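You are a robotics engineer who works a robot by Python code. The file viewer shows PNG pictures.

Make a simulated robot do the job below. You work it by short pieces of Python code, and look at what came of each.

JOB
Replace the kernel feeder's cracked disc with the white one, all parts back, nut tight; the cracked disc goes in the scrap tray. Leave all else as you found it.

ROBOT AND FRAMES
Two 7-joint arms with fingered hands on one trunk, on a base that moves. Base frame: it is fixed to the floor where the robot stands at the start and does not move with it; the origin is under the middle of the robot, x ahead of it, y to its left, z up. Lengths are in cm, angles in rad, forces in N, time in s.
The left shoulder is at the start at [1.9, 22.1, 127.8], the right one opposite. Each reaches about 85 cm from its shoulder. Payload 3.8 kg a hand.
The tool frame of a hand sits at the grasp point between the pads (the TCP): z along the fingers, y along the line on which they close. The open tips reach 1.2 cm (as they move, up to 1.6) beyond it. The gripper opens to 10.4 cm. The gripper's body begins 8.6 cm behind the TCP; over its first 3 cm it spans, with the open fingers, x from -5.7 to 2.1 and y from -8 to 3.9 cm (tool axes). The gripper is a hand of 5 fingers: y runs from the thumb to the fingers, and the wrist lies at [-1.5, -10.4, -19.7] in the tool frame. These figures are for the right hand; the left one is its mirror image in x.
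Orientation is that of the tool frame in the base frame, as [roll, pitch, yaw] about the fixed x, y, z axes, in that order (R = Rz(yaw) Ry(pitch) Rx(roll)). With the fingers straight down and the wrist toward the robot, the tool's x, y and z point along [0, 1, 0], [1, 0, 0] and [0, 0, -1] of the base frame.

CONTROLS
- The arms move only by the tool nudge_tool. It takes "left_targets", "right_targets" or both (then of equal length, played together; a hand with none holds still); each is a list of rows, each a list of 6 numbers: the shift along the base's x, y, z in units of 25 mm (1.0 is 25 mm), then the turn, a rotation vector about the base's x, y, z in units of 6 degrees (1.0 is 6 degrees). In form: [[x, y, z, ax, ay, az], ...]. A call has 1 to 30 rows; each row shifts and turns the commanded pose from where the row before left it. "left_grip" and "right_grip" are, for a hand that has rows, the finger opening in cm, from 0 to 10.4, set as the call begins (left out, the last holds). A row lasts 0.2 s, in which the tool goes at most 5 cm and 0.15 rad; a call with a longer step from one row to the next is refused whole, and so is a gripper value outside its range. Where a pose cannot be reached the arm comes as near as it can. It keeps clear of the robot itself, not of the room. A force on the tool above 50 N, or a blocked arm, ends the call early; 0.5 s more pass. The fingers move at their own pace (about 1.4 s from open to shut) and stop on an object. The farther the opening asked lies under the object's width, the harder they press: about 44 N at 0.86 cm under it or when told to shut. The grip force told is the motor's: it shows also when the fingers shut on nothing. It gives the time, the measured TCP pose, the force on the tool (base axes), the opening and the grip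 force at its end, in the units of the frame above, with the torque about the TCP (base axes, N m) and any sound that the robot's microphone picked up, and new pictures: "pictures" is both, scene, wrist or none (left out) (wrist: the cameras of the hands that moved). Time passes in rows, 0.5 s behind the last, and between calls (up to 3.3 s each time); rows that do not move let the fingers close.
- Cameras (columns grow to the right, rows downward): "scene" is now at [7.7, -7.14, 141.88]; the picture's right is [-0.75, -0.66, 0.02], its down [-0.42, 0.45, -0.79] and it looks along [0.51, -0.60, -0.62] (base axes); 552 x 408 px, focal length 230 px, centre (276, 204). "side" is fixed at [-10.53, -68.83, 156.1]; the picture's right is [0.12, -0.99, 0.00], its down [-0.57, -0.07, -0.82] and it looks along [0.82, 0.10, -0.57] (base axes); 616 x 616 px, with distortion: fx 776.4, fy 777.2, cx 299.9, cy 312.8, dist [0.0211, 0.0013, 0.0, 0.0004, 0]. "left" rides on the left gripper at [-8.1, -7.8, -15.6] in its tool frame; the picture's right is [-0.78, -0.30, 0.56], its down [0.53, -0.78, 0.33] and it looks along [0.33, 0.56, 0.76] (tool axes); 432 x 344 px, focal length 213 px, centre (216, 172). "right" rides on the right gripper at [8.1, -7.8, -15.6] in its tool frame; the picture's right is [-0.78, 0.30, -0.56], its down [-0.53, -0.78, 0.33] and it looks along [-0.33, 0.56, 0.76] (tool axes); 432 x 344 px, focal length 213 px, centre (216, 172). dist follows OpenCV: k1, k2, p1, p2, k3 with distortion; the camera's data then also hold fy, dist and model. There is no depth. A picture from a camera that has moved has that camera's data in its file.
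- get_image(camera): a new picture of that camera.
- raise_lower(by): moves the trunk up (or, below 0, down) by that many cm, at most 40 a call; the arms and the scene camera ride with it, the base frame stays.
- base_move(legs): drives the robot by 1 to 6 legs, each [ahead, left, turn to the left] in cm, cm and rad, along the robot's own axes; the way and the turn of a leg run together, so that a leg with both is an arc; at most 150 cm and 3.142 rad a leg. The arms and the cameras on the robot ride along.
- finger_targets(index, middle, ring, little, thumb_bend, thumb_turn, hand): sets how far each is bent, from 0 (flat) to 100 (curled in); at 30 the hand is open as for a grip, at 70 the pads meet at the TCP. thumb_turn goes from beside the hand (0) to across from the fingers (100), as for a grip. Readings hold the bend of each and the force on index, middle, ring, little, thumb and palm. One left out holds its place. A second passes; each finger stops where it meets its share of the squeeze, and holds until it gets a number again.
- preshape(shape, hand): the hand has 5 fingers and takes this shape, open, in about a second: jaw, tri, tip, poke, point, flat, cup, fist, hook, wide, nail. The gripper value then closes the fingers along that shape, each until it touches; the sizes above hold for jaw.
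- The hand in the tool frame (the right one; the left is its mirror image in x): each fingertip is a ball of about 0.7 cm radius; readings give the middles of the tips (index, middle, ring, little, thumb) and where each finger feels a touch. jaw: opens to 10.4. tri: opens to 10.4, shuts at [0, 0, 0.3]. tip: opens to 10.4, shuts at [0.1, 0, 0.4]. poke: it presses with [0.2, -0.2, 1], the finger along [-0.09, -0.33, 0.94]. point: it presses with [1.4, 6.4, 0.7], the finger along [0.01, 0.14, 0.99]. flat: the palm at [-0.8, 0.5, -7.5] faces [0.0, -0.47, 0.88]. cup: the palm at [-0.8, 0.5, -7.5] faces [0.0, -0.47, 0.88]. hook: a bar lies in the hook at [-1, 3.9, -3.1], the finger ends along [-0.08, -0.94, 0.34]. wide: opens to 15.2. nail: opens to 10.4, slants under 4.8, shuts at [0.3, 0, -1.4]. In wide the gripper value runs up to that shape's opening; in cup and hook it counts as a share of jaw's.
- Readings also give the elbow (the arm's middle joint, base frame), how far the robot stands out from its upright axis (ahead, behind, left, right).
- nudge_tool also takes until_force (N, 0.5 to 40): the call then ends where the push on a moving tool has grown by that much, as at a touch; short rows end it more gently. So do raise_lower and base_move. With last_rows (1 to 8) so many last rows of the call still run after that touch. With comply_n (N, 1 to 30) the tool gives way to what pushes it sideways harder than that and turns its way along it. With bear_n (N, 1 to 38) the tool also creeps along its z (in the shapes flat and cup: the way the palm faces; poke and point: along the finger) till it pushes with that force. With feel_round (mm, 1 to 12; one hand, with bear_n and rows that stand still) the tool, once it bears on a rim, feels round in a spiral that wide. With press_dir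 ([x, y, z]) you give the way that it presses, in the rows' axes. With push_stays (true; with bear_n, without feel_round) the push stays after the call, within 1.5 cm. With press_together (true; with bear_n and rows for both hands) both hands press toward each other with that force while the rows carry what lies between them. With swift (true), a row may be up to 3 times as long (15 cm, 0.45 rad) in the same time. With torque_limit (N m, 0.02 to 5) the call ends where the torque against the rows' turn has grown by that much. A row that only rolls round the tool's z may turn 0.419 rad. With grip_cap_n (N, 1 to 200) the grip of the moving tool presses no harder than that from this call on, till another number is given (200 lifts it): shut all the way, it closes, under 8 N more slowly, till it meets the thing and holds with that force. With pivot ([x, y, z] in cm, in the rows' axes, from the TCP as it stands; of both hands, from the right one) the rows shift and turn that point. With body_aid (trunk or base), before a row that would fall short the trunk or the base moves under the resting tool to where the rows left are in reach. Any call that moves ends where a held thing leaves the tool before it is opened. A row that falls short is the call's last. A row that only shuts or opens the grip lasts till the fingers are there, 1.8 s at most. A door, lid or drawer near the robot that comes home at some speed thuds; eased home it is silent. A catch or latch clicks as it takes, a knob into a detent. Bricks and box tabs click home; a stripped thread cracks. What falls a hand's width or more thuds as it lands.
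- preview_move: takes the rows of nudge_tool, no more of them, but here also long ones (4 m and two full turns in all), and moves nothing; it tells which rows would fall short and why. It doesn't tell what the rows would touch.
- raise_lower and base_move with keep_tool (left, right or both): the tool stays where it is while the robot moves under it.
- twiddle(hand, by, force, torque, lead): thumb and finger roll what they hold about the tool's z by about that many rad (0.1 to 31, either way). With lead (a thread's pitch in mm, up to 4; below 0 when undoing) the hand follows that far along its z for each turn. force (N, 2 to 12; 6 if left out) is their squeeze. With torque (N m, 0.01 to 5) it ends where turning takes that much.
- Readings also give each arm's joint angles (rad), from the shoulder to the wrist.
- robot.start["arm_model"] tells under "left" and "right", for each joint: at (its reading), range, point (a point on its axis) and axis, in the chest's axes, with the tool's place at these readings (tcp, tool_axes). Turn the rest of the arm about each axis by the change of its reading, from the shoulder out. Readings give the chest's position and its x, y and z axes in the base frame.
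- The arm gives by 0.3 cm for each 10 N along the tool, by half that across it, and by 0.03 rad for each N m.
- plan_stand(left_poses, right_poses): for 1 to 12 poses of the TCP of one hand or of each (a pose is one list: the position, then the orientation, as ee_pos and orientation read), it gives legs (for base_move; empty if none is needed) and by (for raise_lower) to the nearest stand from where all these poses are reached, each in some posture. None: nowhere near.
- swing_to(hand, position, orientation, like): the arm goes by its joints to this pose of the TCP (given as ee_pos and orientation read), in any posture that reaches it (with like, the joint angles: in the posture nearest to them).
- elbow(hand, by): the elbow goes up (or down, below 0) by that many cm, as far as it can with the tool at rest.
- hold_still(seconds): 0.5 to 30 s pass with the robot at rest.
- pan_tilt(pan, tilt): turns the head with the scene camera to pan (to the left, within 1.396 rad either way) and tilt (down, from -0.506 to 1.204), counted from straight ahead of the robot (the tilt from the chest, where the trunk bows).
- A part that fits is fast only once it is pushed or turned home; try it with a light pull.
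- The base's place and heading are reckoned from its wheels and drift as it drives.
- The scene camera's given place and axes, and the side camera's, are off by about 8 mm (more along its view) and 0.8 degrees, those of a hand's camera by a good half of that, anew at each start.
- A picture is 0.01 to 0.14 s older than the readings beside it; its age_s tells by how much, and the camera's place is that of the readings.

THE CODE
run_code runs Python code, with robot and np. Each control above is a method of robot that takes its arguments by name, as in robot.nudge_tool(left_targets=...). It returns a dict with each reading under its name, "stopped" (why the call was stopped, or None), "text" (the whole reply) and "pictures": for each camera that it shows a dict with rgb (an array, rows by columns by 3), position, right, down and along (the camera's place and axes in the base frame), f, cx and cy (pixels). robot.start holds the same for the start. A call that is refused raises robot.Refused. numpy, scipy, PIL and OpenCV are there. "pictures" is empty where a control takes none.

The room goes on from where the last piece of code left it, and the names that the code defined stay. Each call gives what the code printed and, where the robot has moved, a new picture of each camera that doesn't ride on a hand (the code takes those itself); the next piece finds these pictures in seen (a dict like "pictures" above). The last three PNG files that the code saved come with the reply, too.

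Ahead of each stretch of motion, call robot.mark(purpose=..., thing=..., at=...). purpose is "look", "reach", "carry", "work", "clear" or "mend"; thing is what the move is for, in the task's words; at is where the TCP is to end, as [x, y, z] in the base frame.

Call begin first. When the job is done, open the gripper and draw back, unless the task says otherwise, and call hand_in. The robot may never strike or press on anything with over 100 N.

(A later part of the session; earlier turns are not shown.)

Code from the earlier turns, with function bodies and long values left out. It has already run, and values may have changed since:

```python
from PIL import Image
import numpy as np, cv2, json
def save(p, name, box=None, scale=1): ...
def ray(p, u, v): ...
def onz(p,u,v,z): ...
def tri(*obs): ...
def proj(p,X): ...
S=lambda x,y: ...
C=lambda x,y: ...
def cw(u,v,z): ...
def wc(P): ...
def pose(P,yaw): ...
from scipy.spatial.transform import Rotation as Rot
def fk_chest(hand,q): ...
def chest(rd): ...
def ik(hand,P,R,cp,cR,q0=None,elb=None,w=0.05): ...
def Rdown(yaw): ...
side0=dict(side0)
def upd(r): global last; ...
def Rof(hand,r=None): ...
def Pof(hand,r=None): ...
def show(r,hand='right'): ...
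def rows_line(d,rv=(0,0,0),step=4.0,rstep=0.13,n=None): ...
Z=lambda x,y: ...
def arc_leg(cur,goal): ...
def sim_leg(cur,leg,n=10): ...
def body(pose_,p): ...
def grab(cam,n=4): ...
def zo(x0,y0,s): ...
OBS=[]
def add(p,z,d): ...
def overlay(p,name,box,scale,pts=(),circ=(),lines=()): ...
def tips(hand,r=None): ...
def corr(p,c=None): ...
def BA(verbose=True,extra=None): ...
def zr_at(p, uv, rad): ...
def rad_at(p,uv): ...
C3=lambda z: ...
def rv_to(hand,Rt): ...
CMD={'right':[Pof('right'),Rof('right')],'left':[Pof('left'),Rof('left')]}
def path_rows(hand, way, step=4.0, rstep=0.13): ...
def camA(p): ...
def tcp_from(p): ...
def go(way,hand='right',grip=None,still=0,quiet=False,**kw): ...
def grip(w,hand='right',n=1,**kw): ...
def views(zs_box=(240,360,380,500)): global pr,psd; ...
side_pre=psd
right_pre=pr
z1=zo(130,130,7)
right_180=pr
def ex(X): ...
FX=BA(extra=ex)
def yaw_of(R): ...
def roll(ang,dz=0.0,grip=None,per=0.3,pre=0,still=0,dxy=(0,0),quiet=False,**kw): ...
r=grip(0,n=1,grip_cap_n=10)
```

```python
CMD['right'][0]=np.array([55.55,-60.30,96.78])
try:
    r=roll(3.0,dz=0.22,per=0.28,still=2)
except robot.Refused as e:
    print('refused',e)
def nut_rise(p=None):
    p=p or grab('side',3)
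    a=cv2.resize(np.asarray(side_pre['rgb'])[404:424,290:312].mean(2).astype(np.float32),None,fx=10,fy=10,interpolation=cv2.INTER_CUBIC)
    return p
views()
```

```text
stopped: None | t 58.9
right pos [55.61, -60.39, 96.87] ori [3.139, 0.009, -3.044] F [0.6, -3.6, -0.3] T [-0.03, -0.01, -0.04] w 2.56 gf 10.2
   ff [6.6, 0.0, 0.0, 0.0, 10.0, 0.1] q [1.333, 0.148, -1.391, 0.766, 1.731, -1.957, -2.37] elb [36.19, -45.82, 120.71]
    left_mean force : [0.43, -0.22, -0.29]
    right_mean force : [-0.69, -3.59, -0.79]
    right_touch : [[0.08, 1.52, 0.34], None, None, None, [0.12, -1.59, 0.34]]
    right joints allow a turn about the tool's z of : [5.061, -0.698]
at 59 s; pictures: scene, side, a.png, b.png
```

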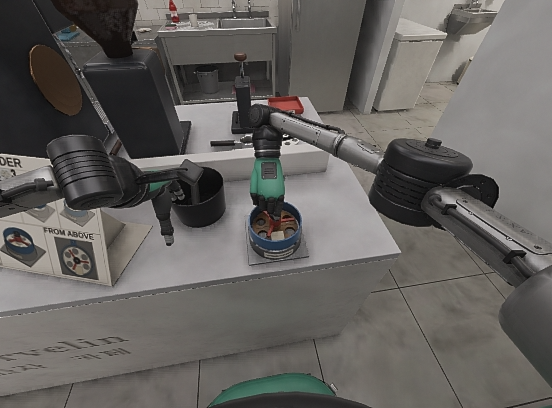

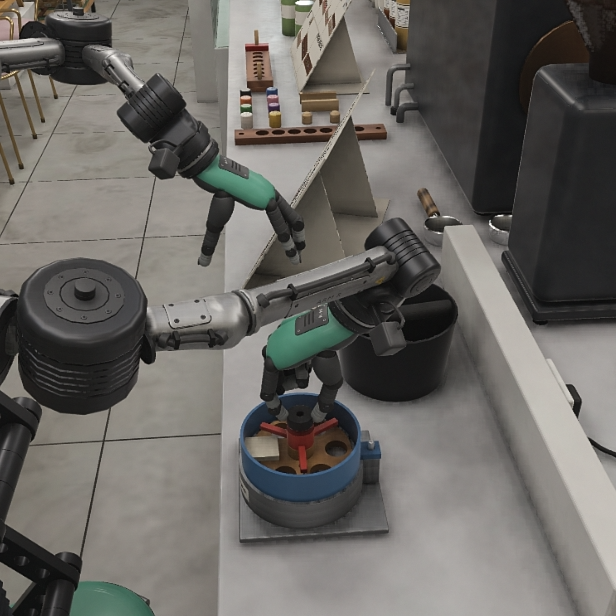

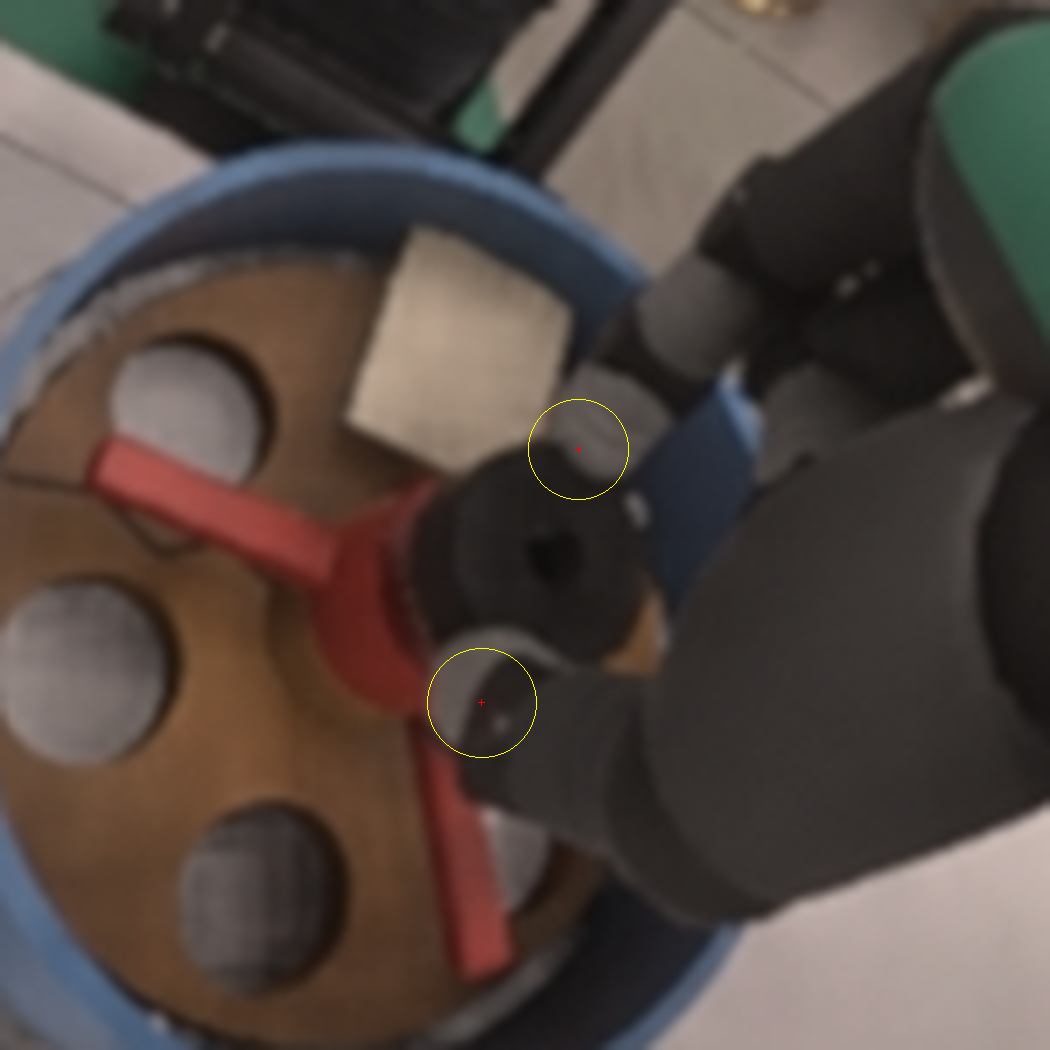

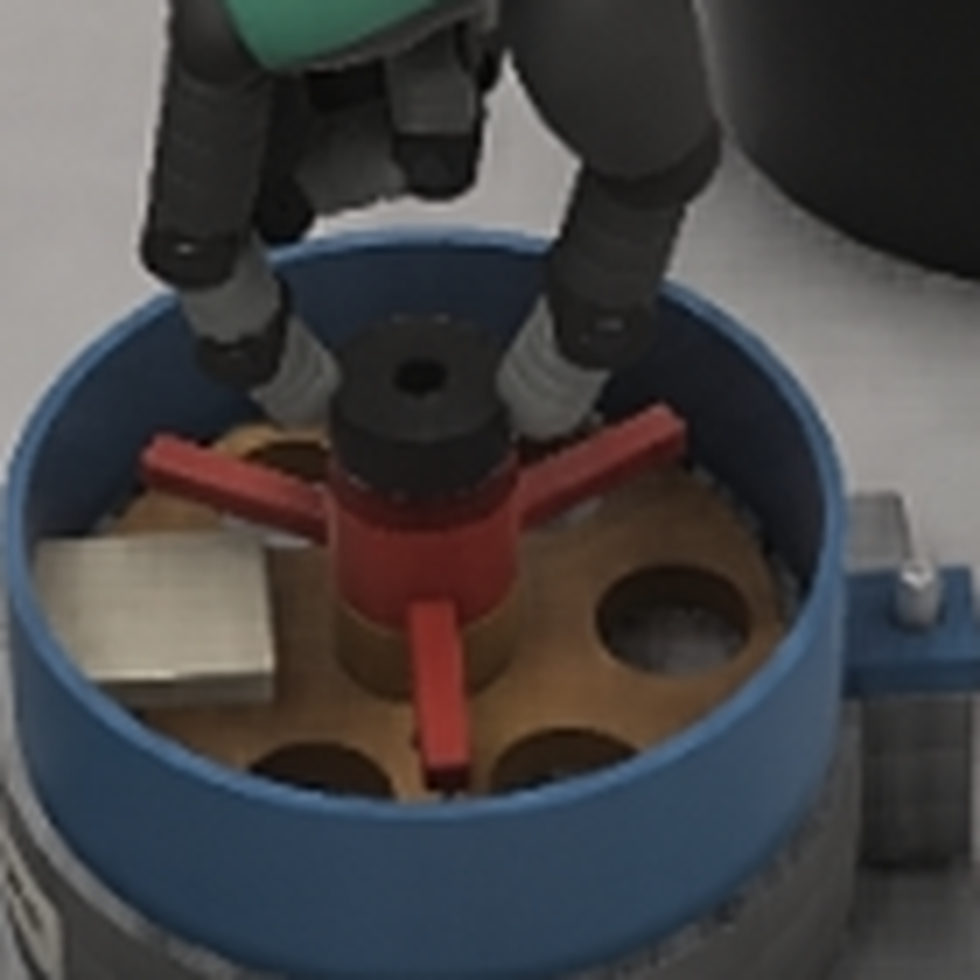

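```python
side_tw=[o[0] for o in OBS if o[1]=='nut1' and o[0]['cam']=='side'][0]
def prof(p): return np.asarray(p['rgb'])[402:440,296:305].astype(float).mean(1)
for nm,p in (('pre',side_pre),('0',side0),('tw',side_tw),('now',psd)):
    a=prof(p); print(nm,'G',a[:,1].round().astype(int).tolist()); print(nm,'R',a[:,0].round().astype(int).tolist())
def strip(ps,box,name,s=12,gain=2.2):
    ims=[Image.fromarray(np.clip(np.asarray(p['rgb']).astype(float)*gain,0,255).astype(np.uint8)).crop(box).resize(((box[2]-box[0])*s,(box[3]-box[1])*s),Image.BICUBIC) for p in ps]
    W=Image.new('RGB',(sum(i.width for i in ims),ims[0].height)); x=0
    for i in ims: W.paste(i,(x,0)); x+=i.width
    W.save(name)
strip([side0,side_tw,psd],(282,398,320,445),'a.png')
```

```text
pre G [31, 32, 36, 39, 48, 49, 43, 45, 40, 37, 32, 21, 18, 25, 41, 45, 38, 37, 37, 37, 38, 38, 26, 22, 23, 23, 23, 23, 22, 21, 21, 21, 19, 17, 29, 32, 29, 29]
pre R [31, 33, 37, 40, 49, 49, 44, 46, 41, 38, 33, 21, 19, 26, 42, 46, 39, 38, 38, 38, 39, 38, 27, 24, 25, 26, 25, 25, 26, 29, 36, 42, 45, 49, 70, 79, 78, 77]
0 G [44, 45, 43, 46, 59, 59, 56, 57, 57, 58, 52, 30, 24, 33, 56, 64, 56, 57, 56, 58, 58, 60, 37, 23, 25, 25, 25, 25, 24, 24, 25, 24, 21, 20, 35, 36, 33, 32]
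0 R [33, 34, 34, 40, 57, 59, 57, 58, 58, 60, 53, 31, 25, 34, 57, 65, 57, 59, 58, 60, 60, 62, 39, 25, 27, 27, 27, 27, 28, 34, 45, 52, 55, 61, 86, 93, 91, 90]
tw G [34, 34, 34, 34, 35, 32, 34, 34, 33, 30, 23, 19, 20, 20, 28, 37, 38, 37, 36, 37, 36, 28, 25, 25, 25, 25, 25, 24, 23, 22, 21, 22, 21, 20, 33, 33, 31, 31]
tw R [29, 29, 30, 32, 34, 33, 34, 35, 34, 31, 23, 20, 20, 21, 29, 38, 39, 38, 37, 38, 37, 29, 27, 27, 27, 26, 27, 27, 31, 37, 44, 50, 53, 59, 80, 85, 84, 84]
now G [36, 36, 36, 44, 38, 37, 36, 35, 34, 29, 20, 19, 19, 22, 34, 39, 37, 37, 37, 39, 37, 25, 25, 25, 25, 25, 24, 24, 24, 23, 20, 22, 20, 20, 34, 34, 32, 31]
now R [30, 31, 32, 43, 38, 38, 37, 36, 35, 30, 21, 20, 20, 22, 35, 40, 38, 38, 38, 40, 38, 27, 27, 27, 27, 27, 27, 28, 34, 39, 42, 49, 52, 59, 82, 88, 87, 86]
at 59 s; pictures: a.png
```

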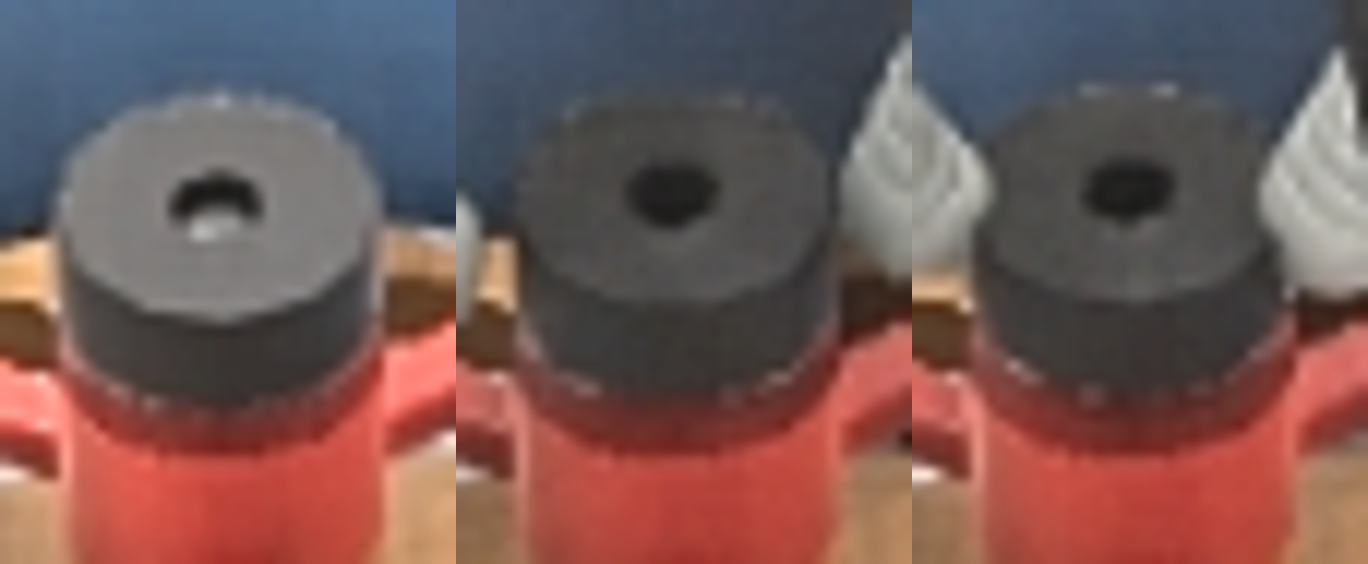

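```python
def hole_v(p,guess):
    g=np.asarray(p['rgb']).astype(float)[:,:,1]
    v0=int(round(guess)); a=g[v0-5:v0+5,296:305]
    w=np.clip(np.percentile(a,75)-4-a,0,None); vv=np.arange(v0-5,v0+5)+0.5
    return float((w.sum(1)*vv).sum()/w.sum())
hv=hole_v(psd,414); print(hole_v(side_tw,414),hv)
HV0=hole_v(side_tw,414)+1.1   # hole's row with the nut tight
PXZ=float(proj(corr(side0),FX['nut'])[0,1]-proj(corr(side0),FX['nut']+[0,0,1])[0,1]); print(PXZ)
top=96.69+(HV0-hv)/PXZ; print('top',top)
turned=6.28+3.0
def stroke():
    global top,hv,turned
    y=yaw_of(CMD['right'][1])%(2*np.pi)
    r=roll(-0.4-y,dz=top-0.15-CMD['right'][0][2],grip=4.0,per=0.36,pre=1,quiet=True)
    if r['stopped']: show(r); return False
    r=upd(robot.nudge_tool(right_targets=[[0]*6],right_grip=0,grip_cap_n=12))
    t=r.get('right_touch')
    r=roll(3.665,dz=0.08+0.3,per=0.31,still=2,quiet=True); turned+=3.665
    p=grab('side',3); hv2=hole_v(p,hv-0.7); d=(hv-hv2)/PXZ; hv=hv2; top+=d
    print('turns %.2f'%(turned/2/np.pi),'rise %.3f top %.2f'%(d,top),'F',r['right_mean force'],'T',r['right_wrist_torque'],'w',r['right_grip_width'],'pos',r['right_ee_pos'],'t',r['clock'],r['stopped'],'\n    ',t,r.get('right_touch'))
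    return (not r['stopped']) and d<0.2 and r['right_mean force'][2]<-1.0
for i in range(2):
    if not stroke(): break
views()
```

```text
414.2176724137931 413.8502024291498
6.684987241270846
top 96.90951724538584
turns 2.06 rise 0.053 top 96.96 F [0.72, -1.61, -4.04] T [0.0, -0.02, -0.03] w 2.63 pos [55.6, -60.23, 96.95] t 67.3 None 
     [[0.15, 1.61, 0.42], None, None, None, [-0.03, -1.48, 0.34]] [[0.2, 1.48, 0.43], None, None, None, [-0.05, -1.68, 0.28]]
turns 2.64 rise 0.089 top 97.05 F [-0.33, -3.78, -3.5] T [-0.03, -0.04, -0.04] w 2.66 pos [55.72, -60.25, 97.04] t 76.1 None 
     [[0.05, 1.63, 0.42], None, None, None, [0.11, -1.51, 0.28]] [[0.01, 1.41, 0.36], None, None, None, [0.15, -1.62, 0.34]]
at 76 s; pictures: scene, side, a.png, b.png
```

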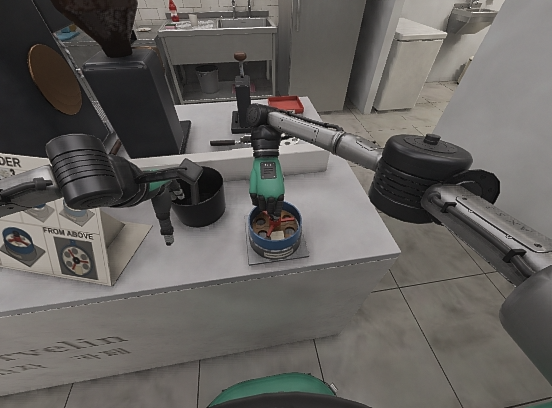

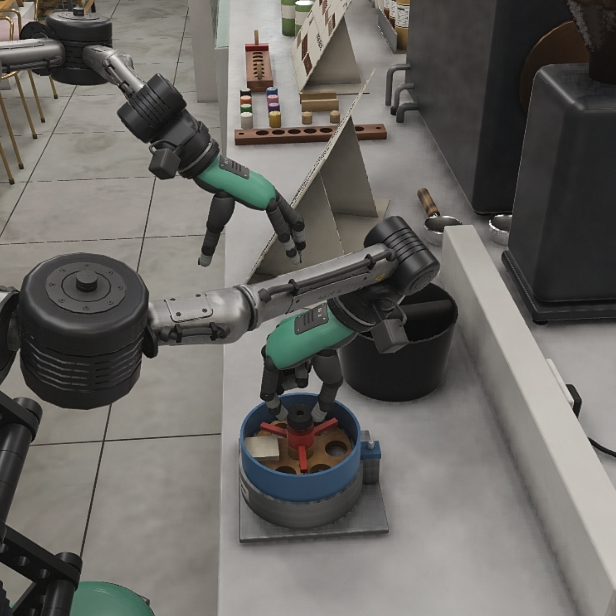

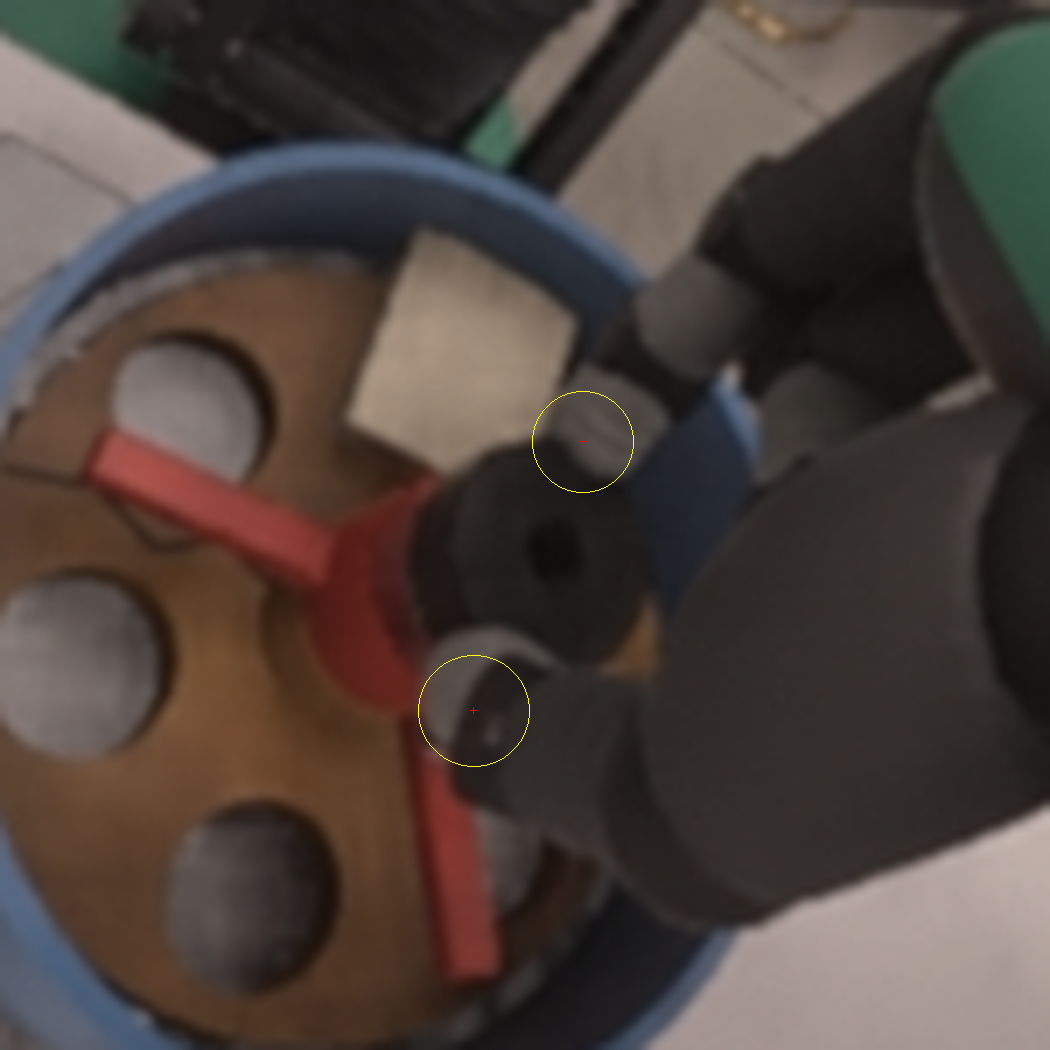

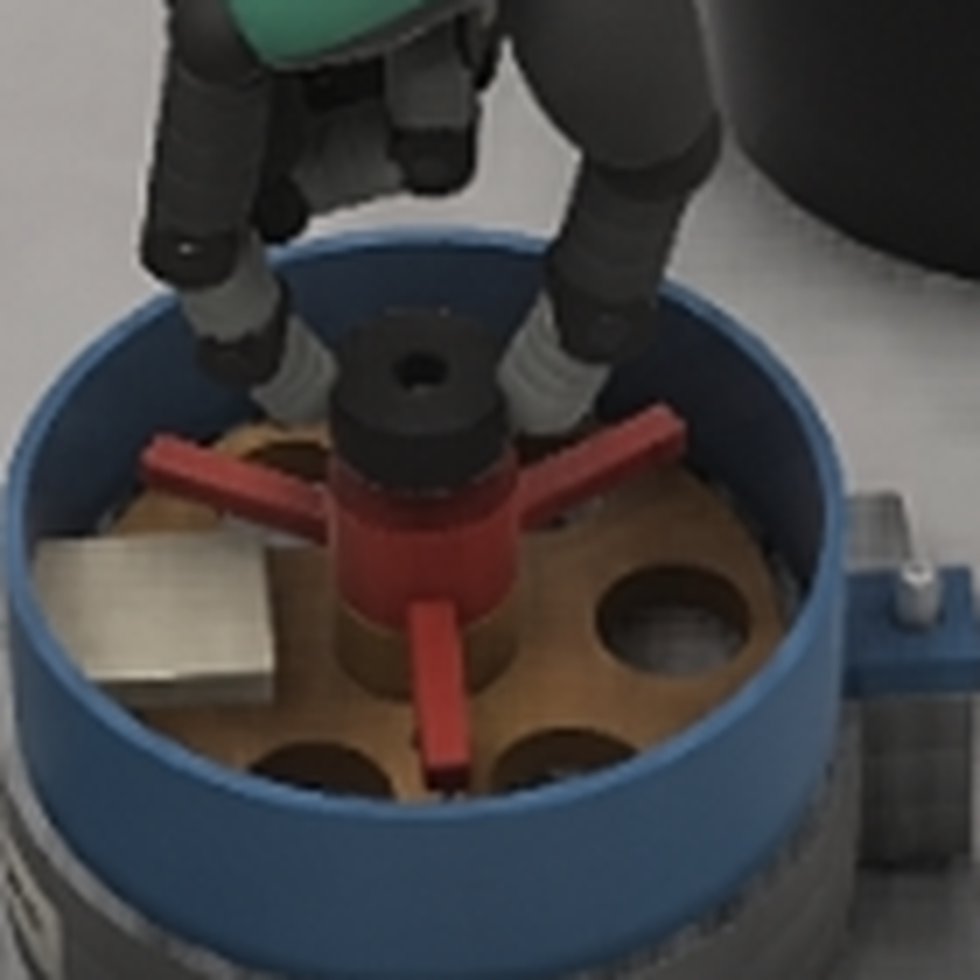

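```python
for i in range(6):
    if not stroke(): break
views()
```

```text
turns 3.23 rise 0.326 top 97.38 F [-1.02, -1.87, -0.35] T [0.01, -0.01, 0.03] w 2.59 pos [55.65, -60.31, 97.2] t 84.6 None 
     [[0.1, 1.55, 0.36], None, None, None, [-0.09, -1.44, 0.29]] [[0.1, 1.52, 0.45], None, None, None, [-0.13, -1.51, 0.3]]
at 85 s; pictures: scene, side, a.png, b.png
```

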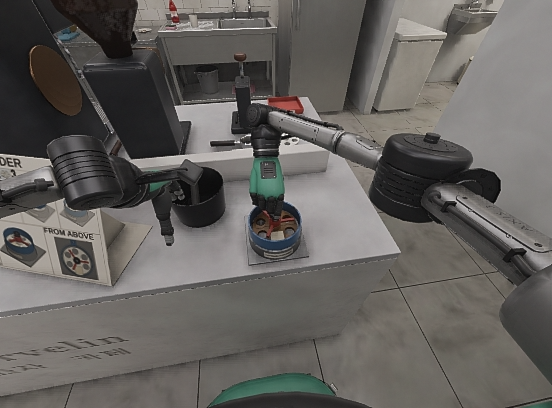

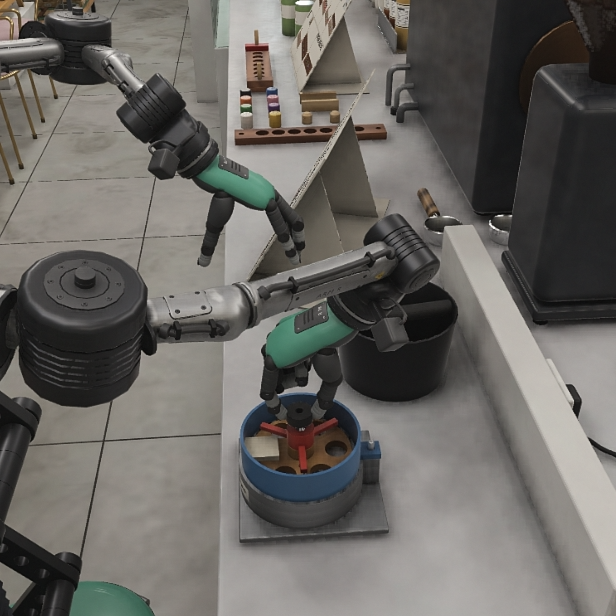

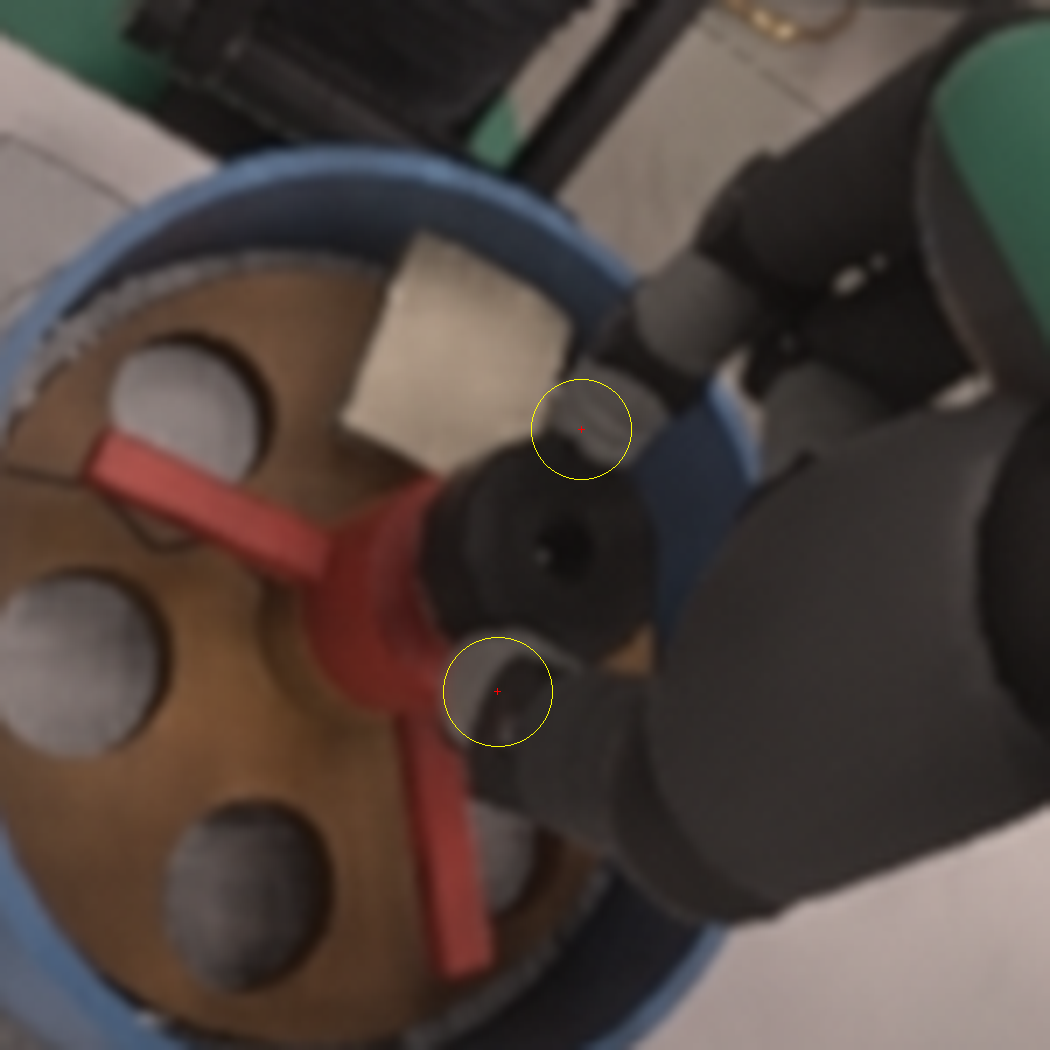

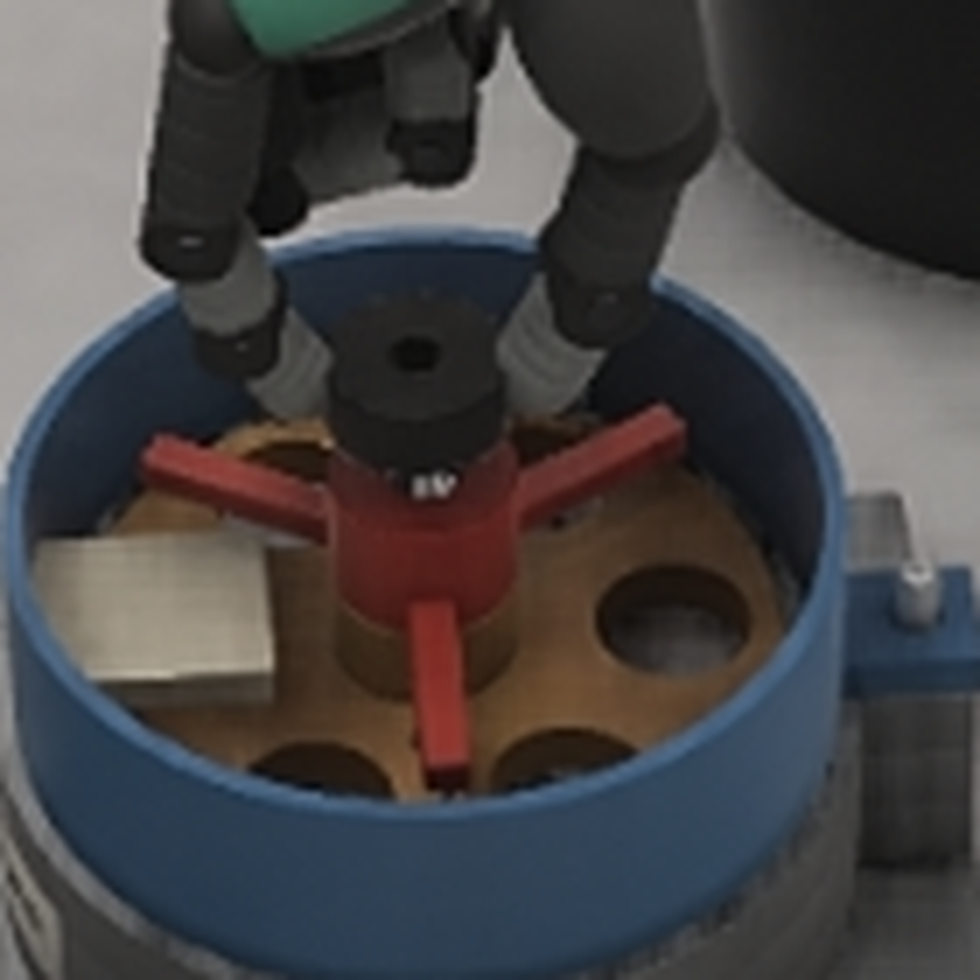

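```python
nut_off_pic=pr; nut_off_side=psd
print(CMD['right'][0],yaw_of(CMD['right'][1]))
P0=CMD['right'][0].copy()
NUTSPOT=cw(22,12,86.4)
robot.mark(purpose='carry',thing='nut',at=list(NUTSPOT.round(1)))
r=go([(P0+[0,0,1.8],None,0.7),(cw(28,11,99.3),Rdown(2.1),4,0.147),(cw(22.5,12,95),Rdown(1.1),4,0.147),(NUTSPOT+[0,0,1.2],Rdown(0.5),4,0.147)])
r=go([(NUTSPOT+[0,0,-0.6],None,0.3)],until_force=2.0)
views((230,520,370,616))
ps_=grab('side'); save(ps_,'c.png',(230,380,400,550),7)
```

```text
[ 55.55       -60.3         97.28116954] -3.018185307179586
stopped: None | t 89.6
right pos [42.82, -64.51, 87.48] ori [-3.137, -0.001, 0.498] F [-0.4, 0.3, 0.6] T [0.03, -0.02, 0.03] w 2.58 gf 11.8
   ff [10.6, 0.0, 0.0, 0.0, 10.5, 0.0] q [1.004, 1.033, -1.436, 1.789, 0.745, -0.733, 0.742] elb [12.15, -36.81, 118.17]
    right_touch : [[0.13, 1.48, 0.41], None, None, None, [0.02, -1.54, 0.24]]
    right joints allow a turn about the tool's z of : [2.793, -0.349]
  meas-cmd [ 0.04 -0.1  -0.12] [ 0.005  0.001 -0.002]
stopped: stopped in row 5 (right hand): the force on the tool changed by as much as was asked; the commanded pose now lies on the row's line, as far along as the tool got | t 91.1
right pos [42.77, -64.43, 86.72] ori [-3.137, -0.002, 0.502] F [0.1, -0.3, 2.2] T [0.0, -0.02, -0.05] w 2.59 gf 12.0
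   ff [10.8, 0.0, 0.0, 0.1, 10.9, 0.0] q [0.988, 1.023, -1.436, 1.775, 0.73, -0.723, 0.747] elb [12.43, -36.96, 117.98]
    right_touch : [[0.08, 1.52, 0.4], None, None, None, [0.13, -1.38, 0.35]]
    right joints allow a turn about the tool's z of : [2.793, -0.349]
    stopped in row 5 (right hand) : the force on the tool changed by as much as was asked; the commanded pose now lies on the row's line, as far along as the tool got
  (cmd resynced)
at 91 s; pictures: scene, side, a.png, b.png, c.png
```

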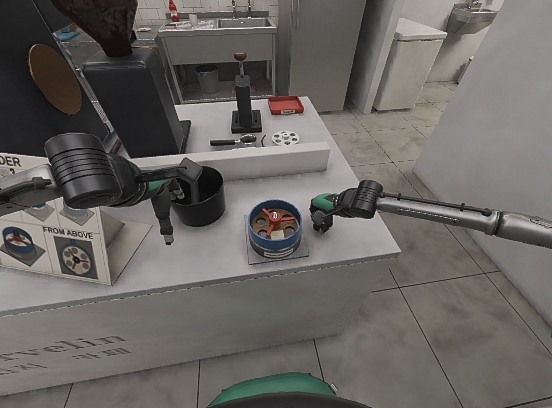

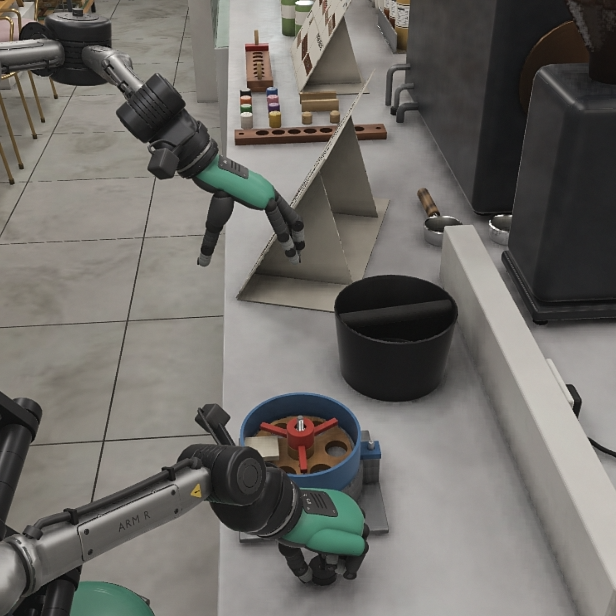

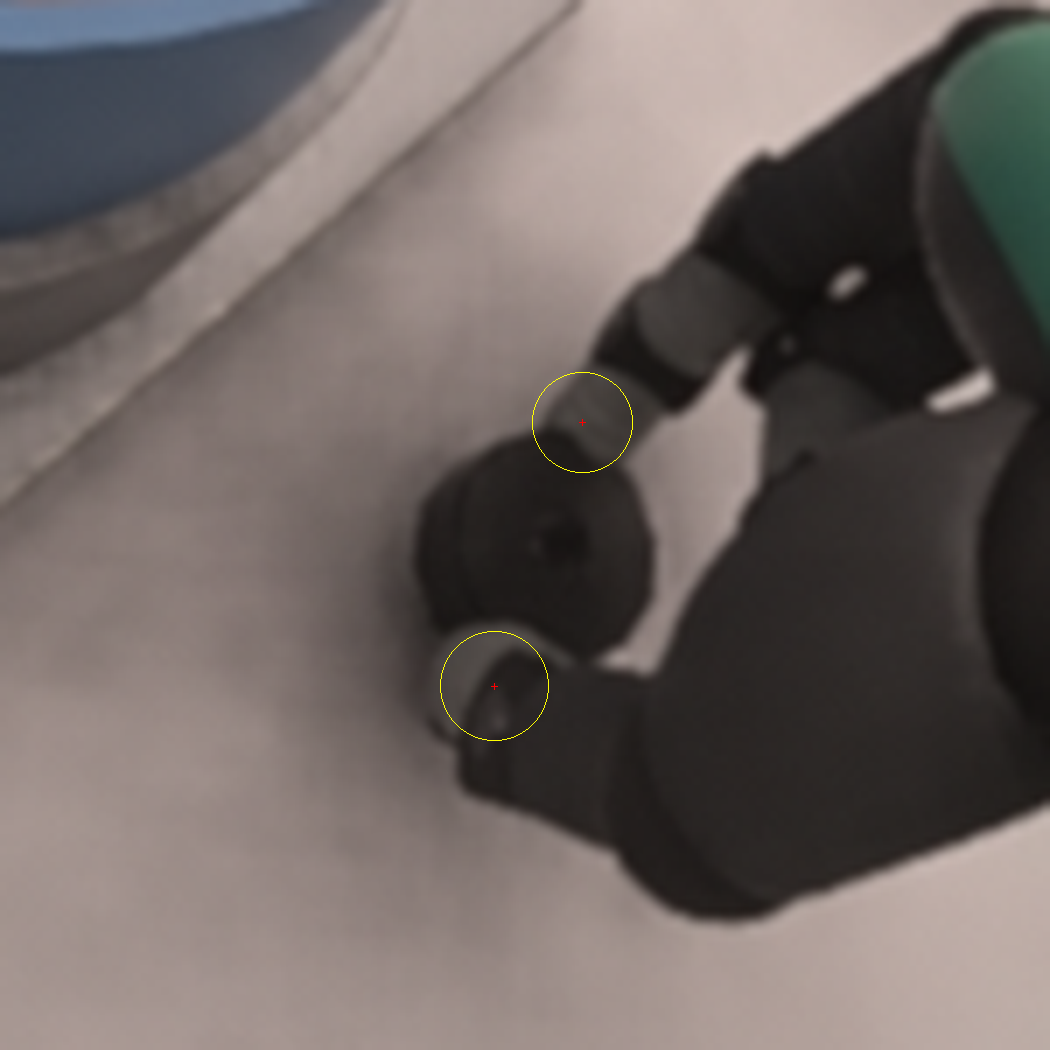

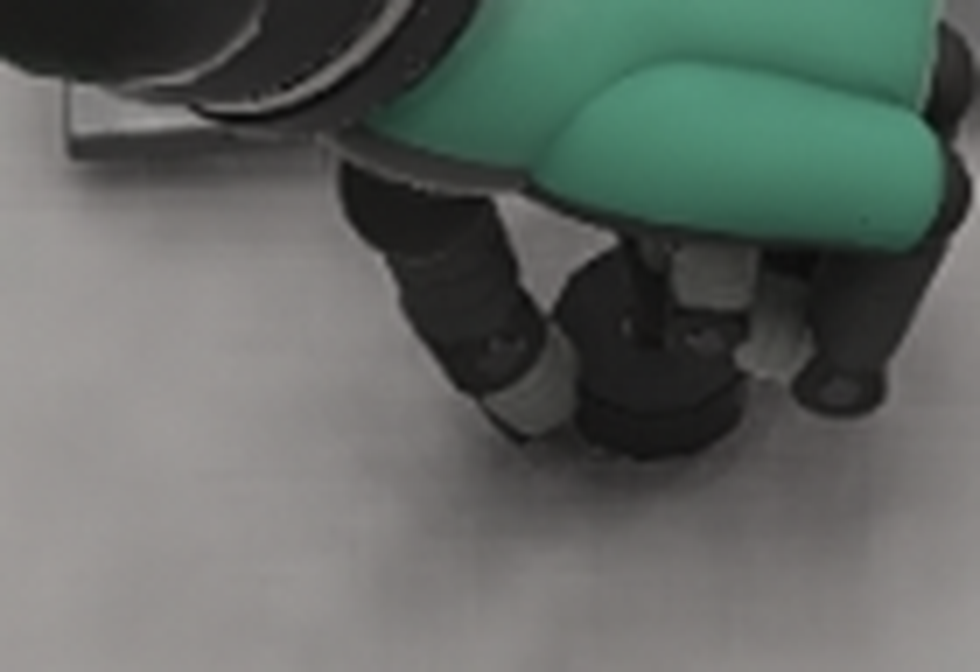

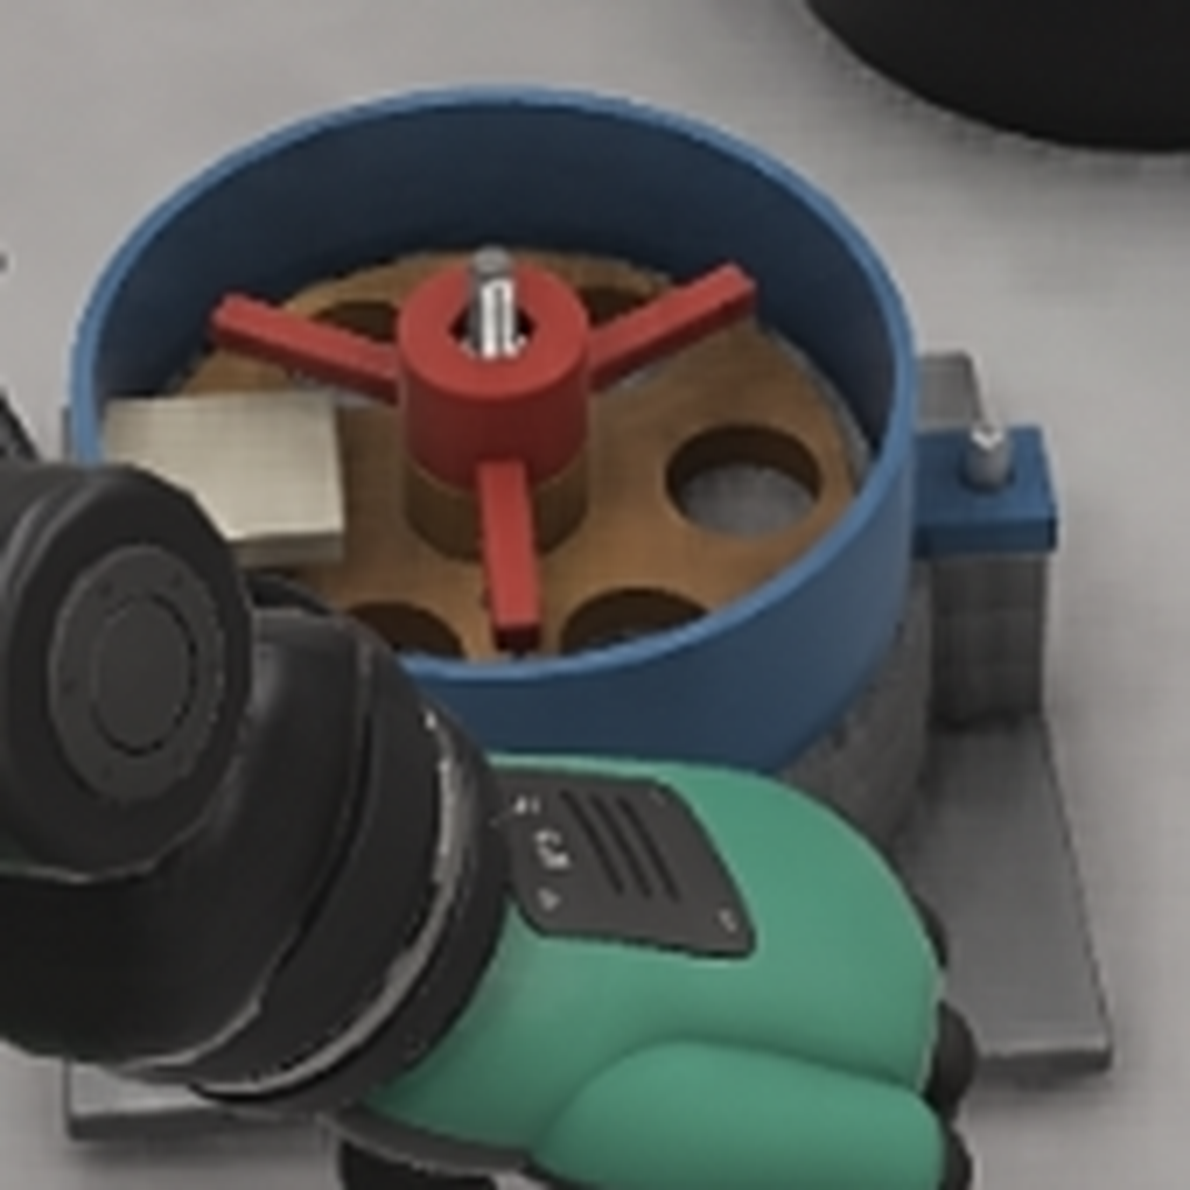

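```python
nut_set=dict(P=Pof('right'),R=Rof('right'),pic=pr,side=psd); side_nonut=ps_
AX=np.array([55.55,-60.30,0]); C3=lambda z:AX+np.array([0,0,z])
CMD['right']=[np.array([42.77,-64.44,86.68]),Rdown(0.5)]
robot.mark(purpose='clear',thing='nut',at=[42.8,-64.4,91])
r=grip(4.8)
robot.mark(purpose='reach',thing='stirrer',at=[55.55,-60.3,94.75])
P0=CMD['right'][0].copy()
r=go([(P0+[0,0,3],None,3),(P0+[1.5,0.5,11],Rdown(0.42)),(C3(100)+[-3,-1,0],Rdown(0.25)),(C3(98.5),Rdown(0.2))])
views((240,380,400,600))
overlay(corr(pr),'a.png',(100,110,280,290),6,[],[(C3(95.2),1.5),(C3(96.5),0.3)]);
```

```text
stopped: None | t 92.8
right pos [42.74, -64.43, 86.61] ori [-3.137, -0.002, 0.502] F [0.2, 0.1, -0.6] T [0.02, -0.01, 0.03] w 4.78 gf 0.1
   ff [0.1, 0.0, 0.0, 0.0, 0.0, 0.0] q [0.988, 1.025, -1.438, 1.773, 0.73, -0.721, 0.745] elb [12.43, -36.96, 117.98]
    left_mean force : [-0.1, -0.13, 0.07]
    right_mean force : [0.17, -0.04, 0.45]
    right joints allow a turn about the tool's z of : [2.793, -0.349]
  tips [[0.01, 3.12, 0.37], [-0.88, -0.39, -4.81], [-2.5, -0.62, -5.65], [-3.58, -0.73, -6.18], [0.04, -3.23, 0.28]]
stopped: None | t 95.1
right pos [55.36, -60.43, 98.66] ori [-3.14, 0.001, 0.203] F [-0.2, -0.1, -0.8] T [0.03, 0.01, 0.0] w 4.77 gf 0.0
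   ff [0.0, 0.0, 0.1, 0.0, 0.0, 0.0] q [1.162, 0.716, -1.363, 1.977, 0.625, -1.4, 1.255] elb [19.85, -42.88, 117.94]
    right joints allow a turn about the tool's z of : [1.92, -3.84]
  meas-cmd [-0.19 -0.13  0.16] [0.001 0.001 0.003]
at 95 s; pictures: scene, side, b.png, a.png
```

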